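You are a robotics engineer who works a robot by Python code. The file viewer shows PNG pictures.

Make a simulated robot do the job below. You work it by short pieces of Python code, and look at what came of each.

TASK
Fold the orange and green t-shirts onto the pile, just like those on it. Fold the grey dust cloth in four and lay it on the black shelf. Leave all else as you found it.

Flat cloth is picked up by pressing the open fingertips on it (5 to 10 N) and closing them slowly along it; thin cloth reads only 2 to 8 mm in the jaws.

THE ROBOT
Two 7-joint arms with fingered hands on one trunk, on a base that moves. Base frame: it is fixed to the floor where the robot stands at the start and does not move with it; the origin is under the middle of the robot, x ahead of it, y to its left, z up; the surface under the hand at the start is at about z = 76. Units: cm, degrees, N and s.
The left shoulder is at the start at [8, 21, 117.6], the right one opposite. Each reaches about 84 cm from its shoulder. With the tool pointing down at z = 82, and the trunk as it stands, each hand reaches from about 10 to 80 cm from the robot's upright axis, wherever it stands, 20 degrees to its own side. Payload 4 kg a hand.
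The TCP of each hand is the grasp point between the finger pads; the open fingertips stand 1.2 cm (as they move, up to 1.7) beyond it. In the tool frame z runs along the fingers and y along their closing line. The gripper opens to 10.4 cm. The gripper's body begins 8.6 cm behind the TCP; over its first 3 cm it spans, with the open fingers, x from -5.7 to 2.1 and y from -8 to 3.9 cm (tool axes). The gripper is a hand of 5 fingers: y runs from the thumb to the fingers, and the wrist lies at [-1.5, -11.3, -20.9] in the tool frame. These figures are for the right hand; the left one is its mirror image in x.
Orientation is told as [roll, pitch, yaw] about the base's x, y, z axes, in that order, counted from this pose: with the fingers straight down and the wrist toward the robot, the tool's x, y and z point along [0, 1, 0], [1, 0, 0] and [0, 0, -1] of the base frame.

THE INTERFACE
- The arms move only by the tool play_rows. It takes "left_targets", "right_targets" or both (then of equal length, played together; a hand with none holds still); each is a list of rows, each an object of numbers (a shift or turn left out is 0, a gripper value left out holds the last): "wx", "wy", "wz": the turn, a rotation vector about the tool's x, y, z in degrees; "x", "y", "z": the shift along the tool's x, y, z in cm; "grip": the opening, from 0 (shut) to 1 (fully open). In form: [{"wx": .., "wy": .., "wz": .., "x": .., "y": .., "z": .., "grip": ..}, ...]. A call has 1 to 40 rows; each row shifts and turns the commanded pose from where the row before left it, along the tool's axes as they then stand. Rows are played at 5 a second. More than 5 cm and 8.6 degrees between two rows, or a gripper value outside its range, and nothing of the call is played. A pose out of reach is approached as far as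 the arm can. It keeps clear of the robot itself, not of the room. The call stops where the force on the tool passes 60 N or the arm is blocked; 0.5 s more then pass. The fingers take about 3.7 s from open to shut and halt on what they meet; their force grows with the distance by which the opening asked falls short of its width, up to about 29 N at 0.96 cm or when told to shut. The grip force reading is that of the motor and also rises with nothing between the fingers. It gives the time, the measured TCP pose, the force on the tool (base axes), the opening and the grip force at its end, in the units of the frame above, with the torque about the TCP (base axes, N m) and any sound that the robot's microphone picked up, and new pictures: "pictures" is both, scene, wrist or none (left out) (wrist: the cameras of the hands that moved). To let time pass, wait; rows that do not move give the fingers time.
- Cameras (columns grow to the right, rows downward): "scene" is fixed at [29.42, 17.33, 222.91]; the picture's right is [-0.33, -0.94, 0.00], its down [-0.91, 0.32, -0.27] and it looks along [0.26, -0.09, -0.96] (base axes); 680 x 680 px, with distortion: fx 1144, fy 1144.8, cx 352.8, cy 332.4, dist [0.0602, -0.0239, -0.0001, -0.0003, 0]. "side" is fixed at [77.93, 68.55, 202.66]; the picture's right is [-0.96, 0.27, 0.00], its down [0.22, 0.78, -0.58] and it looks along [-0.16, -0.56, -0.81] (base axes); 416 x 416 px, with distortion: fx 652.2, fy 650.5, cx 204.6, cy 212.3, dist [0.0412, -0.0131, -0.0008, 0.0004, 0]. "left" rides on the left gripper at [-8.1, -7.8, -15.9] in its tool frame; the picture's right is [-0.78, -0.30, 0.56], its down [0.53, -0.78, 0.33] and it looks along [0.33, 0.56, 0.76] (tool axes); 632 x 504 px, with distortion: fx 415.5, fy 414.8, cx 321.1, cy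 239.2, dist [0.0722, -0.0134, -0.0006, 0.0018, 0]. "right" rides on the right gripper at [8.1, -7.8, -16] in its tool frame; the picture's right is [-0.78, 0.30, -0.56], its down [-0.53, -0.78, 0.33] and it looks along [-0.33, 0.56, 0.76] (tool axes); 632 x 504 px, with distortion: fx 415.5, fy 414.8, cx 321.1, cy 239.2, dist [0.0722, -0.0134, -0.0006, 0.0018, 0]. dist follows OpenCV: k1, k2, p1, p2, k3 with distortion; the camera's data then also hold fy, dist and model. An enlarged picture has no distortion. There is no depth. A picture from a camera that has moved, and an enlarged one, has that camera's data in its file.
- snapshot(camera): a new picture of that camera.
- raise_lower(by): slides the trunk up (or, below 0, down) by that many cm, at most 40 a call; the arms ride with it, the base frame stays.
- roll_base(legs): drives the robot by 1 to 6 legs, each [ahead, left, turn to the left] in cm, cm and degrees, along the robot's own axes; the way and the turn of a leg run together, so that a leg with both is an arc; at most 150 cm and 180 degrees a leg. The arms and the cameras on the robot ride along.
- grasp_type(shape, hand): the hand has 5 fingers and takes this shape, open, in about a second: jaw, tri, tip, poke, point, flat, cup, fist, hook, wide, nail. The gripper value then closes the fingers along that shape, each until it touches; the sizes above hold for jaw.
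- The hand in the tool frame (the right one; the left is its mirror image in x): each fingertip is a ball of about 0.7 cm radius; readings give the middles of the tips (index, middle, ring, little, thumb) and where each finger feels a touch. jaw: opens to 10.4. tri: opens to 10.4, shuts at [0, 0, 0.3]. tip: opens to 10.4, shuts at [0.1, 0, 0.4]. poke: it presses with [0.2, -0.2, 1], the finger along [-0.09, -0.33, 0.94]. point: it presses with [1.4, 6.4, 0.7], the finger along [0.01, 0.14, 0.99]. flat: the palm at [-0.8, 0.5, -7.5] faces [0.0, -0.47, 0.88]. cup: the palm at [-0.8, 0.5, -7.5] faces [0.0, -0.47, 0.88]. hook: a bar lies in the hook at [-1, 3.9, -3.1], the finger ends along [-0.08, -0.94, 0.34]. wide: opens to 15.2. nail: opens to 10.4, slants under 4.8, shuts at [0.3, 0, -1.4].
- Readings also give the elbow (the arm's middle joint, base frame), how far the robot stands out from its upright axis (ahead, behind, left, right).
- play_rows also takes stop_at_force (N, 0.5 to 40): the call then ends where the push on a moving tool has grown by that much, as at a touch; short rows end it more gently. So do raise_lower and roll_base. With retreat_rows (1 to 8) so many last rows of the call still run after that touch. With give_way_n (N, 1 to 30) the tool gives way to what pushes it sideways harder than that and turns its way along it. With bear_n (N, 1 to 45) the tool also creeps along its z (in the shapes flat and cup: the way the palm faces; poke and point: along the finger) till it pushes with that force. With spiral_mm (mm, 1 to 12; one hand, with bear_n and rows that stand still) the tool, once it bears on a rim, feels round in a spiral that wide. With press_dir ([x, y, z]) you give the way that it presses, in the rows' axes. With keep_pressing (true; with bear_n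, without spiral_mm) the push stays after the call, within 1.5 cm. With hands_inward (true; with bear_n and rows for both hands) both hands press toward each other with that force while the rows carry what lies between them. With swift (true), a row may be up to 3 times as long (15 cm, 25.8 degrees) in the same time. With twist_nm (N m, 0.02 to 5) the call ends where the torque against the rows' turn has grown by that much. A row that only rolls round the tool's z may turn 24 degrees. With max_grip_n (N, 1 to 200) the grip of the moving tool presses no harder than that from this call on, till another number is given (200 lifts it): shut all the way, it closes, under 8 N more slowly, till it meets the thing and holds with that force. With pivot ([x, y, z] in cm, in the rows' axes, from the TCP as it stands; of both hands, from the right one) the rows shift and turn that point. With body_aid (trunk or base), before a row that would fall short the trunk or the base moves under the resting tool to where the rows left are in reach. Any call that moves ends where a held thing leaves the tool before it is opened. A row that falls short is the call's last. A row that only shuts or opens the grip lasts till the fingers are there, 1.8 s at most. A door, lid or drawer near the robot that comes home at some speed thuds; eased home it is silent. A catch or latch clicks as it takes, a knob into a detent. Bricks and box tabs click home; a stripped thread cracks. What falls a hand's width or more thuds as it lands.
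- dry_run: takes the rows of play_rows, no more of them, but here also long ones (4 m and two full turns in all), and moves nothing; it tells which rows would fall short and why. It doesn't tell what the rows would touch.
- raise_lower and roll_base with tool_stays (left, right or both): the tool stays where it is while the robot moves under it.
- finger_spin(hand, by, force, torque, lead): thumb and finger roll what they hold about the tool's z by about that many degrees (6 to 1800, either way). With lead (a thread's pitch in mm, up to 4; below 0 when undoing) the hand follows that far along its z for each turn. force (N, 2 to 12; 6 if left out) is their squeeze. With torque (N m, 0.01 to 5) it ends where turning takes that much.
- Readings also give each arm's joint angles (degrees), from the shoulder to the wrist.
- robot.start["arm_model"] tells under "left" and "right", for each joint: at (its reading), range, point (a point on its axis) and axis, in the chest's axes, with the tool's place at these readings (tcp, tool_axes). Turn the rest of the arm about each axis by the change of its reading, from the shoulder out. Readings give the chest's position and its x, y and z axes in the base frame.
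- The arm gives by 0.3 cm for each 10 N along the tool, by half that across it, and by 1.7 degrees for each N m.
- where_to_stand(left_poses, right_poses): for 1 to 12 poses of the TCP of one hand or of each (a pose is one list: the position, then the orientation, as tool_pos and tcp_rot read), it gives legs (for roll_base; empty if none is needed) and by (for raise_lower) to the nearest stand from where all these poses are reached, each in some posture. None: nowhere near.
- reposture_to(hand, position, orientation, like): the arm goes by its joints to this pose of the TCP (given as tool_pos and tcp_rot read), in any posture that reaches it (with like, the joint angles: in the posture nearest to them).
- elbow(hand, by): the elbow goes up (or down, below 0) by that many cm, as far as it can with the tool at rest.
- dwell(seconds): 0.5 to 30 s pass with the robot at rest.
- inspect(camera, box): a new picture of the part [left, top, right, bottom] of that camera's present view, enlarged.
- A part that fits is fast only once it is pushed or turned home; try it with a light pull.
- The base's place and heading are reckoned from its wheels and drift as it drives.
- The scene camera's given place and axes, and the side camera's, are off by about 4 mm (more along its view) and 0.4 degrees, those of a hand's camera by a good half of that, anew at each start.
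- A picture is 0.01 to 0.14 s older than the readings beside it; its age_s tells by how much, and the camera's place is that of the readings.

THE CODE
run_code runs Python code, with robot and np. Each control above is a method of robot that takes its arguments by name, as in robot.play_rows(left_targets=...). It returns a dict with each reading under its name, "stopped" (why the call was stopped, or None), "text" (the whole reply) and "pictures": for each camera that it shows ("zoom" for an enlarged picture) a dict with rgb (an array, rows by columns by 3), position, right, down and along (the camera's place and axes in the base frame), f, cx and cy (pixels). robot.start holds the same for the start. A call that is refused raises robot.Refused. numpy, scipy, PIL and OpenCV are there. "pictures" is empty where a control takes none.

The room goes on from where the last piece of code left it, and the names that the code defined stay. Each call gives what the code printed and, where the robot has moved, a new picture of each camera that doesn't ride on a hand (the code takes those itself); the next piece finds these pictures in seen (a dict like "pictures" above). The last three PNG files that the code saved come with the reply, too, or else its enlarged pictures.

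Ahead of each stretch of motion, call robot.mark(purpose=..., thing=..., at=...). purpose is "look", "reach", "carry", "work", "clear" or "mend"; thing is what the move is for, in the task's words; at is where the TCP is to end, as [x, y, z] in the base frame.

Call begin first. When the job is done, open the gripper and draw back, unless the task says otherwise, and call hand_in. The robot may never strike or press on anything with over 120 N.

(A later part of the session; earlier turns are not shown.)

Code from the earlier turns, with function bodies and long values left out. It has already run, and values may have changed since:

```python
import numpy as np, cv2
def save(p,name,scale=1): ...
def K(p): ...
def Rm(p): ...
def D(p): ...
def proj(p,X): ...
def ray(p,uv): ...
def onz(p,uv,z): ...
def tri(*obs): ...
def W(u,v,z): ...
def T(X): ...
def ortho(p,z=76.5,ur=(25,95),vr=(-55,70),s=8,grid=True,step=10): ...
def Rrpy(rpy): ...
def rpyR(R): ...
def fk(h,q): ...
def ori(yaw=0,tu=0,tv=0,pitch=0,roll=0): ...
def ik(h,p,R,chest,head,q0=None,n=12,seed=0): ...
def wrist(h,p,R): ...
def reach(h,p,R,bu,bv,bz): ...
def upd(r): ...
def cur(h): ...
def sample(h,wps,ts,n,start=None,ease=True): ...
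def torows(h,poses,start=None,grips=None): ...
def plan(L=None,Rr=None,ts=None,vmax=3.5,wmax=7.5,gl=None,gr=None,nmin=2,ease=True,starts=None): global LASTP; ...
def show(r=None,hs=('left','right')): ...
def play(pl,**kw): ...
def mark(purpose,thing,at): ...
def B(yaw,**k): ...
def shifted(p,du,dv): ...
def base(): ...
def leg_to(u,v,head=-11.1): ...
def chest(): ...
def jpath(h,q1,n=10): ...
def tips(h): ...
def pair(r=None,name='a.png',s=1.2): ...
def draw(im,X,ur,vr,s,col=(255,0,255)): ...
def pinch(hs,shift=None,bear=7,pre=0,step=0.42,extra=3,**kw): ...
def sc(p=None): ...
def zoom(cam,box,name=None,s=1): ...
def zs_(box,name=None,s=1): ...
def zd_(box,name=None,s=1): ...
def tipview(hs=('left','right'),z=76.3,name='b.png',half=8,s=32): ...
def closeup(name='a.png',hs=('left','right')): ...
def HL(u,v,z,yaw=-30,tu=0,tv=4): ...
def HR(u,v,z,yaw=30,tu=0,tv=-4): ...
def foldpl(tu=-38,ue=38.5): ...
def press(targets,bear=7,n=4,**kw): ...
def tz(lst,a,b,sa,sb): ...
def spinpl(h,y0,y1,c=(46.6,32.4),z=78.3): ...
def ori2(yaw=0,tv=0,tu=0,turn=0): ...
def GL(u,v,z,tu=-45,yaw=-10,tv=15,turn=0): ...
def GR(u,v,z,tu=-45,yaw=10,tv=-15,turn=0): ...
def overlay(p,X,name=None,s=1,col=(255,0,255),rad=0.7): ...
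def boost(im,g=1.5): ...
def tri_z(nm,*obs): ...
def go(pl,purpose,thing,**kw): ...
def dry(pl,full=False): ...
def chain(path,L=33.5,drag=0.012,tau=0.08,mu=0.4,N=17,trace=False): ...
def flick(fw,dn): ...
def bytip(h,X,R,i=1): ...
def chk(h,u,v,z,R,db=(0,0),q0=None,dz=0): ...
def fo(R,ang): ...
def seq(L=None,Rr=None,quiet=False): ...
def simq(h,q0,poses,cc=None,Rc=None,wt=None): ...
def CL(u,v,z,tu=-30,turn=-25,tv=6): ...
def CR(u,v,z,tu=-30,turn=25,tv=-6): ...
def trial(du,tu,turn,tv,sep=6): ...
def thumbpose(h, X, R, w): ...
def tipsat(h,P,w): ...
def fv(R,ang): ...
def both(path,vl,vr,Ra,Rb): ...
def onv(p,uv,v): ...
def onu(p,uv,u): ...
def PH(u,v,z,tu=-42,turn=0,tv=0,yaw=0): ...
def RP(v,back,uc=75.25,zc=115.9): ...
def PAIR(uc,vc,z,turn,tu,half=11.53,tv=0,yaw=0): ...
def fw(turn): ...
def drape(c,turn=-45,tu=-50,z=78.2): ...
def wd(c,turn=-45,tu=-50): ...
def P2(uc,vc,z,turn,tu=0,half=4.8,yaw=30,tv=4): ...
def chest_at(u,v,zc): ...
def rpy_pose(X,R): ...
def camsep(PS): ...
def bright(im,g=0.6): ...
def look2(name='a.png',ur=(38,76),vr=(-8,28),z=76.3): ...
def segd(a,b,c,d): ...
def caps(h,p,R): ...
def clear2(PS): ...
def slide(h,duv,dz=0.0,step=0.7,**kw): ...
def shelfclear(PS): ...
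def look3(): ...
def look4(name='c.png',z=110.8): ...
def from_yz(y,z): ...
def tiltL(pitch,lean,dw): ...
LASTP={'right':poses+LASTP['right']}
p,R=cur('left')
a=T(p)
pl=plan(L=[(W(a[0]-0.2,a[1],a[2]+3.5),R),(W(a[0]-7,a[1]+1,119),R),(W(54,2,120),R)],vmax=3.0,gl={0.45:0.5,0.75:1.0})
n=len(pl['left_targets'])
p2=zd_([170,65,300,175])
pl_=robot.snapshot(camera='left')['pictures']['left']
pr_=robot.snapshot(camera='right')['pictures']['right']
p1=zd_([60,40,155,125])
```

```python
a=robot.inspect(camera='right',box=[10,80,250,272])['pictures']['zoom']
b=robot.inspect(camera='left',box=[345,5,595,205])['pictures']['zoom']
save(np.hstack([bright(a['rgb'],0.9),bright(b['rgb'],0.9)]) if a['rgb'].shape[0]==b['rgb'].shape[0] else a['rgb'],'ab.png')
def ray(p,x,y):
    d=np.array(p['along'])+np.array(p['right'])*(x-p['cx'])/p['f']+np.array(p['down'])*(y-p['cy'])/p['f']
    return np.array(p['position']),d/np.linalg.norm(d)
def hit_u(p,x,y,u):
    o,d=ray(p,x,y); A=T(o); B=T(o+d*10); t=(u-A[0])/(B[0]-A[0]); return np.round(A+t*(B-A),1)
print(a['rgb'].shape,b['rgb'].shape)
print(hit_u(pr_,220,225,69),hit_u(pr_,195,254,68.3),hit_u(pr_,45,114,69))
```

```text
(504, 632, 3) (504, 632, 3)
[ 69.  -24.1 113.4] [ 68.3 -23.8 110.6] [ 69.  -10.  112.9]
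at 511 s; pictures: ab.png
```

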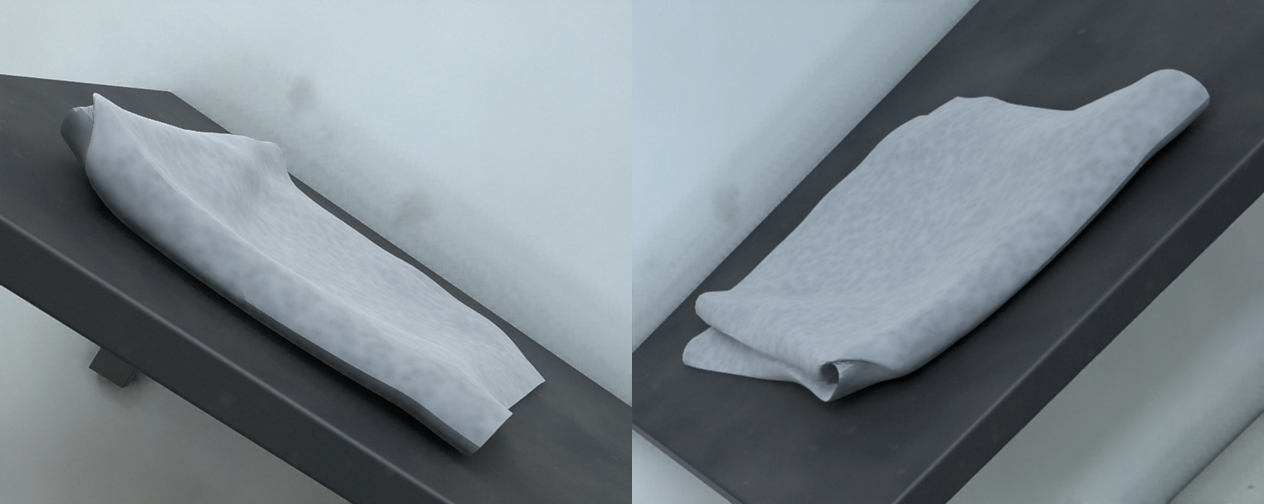

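Request:
hand_in()

```text
Handed in.
```

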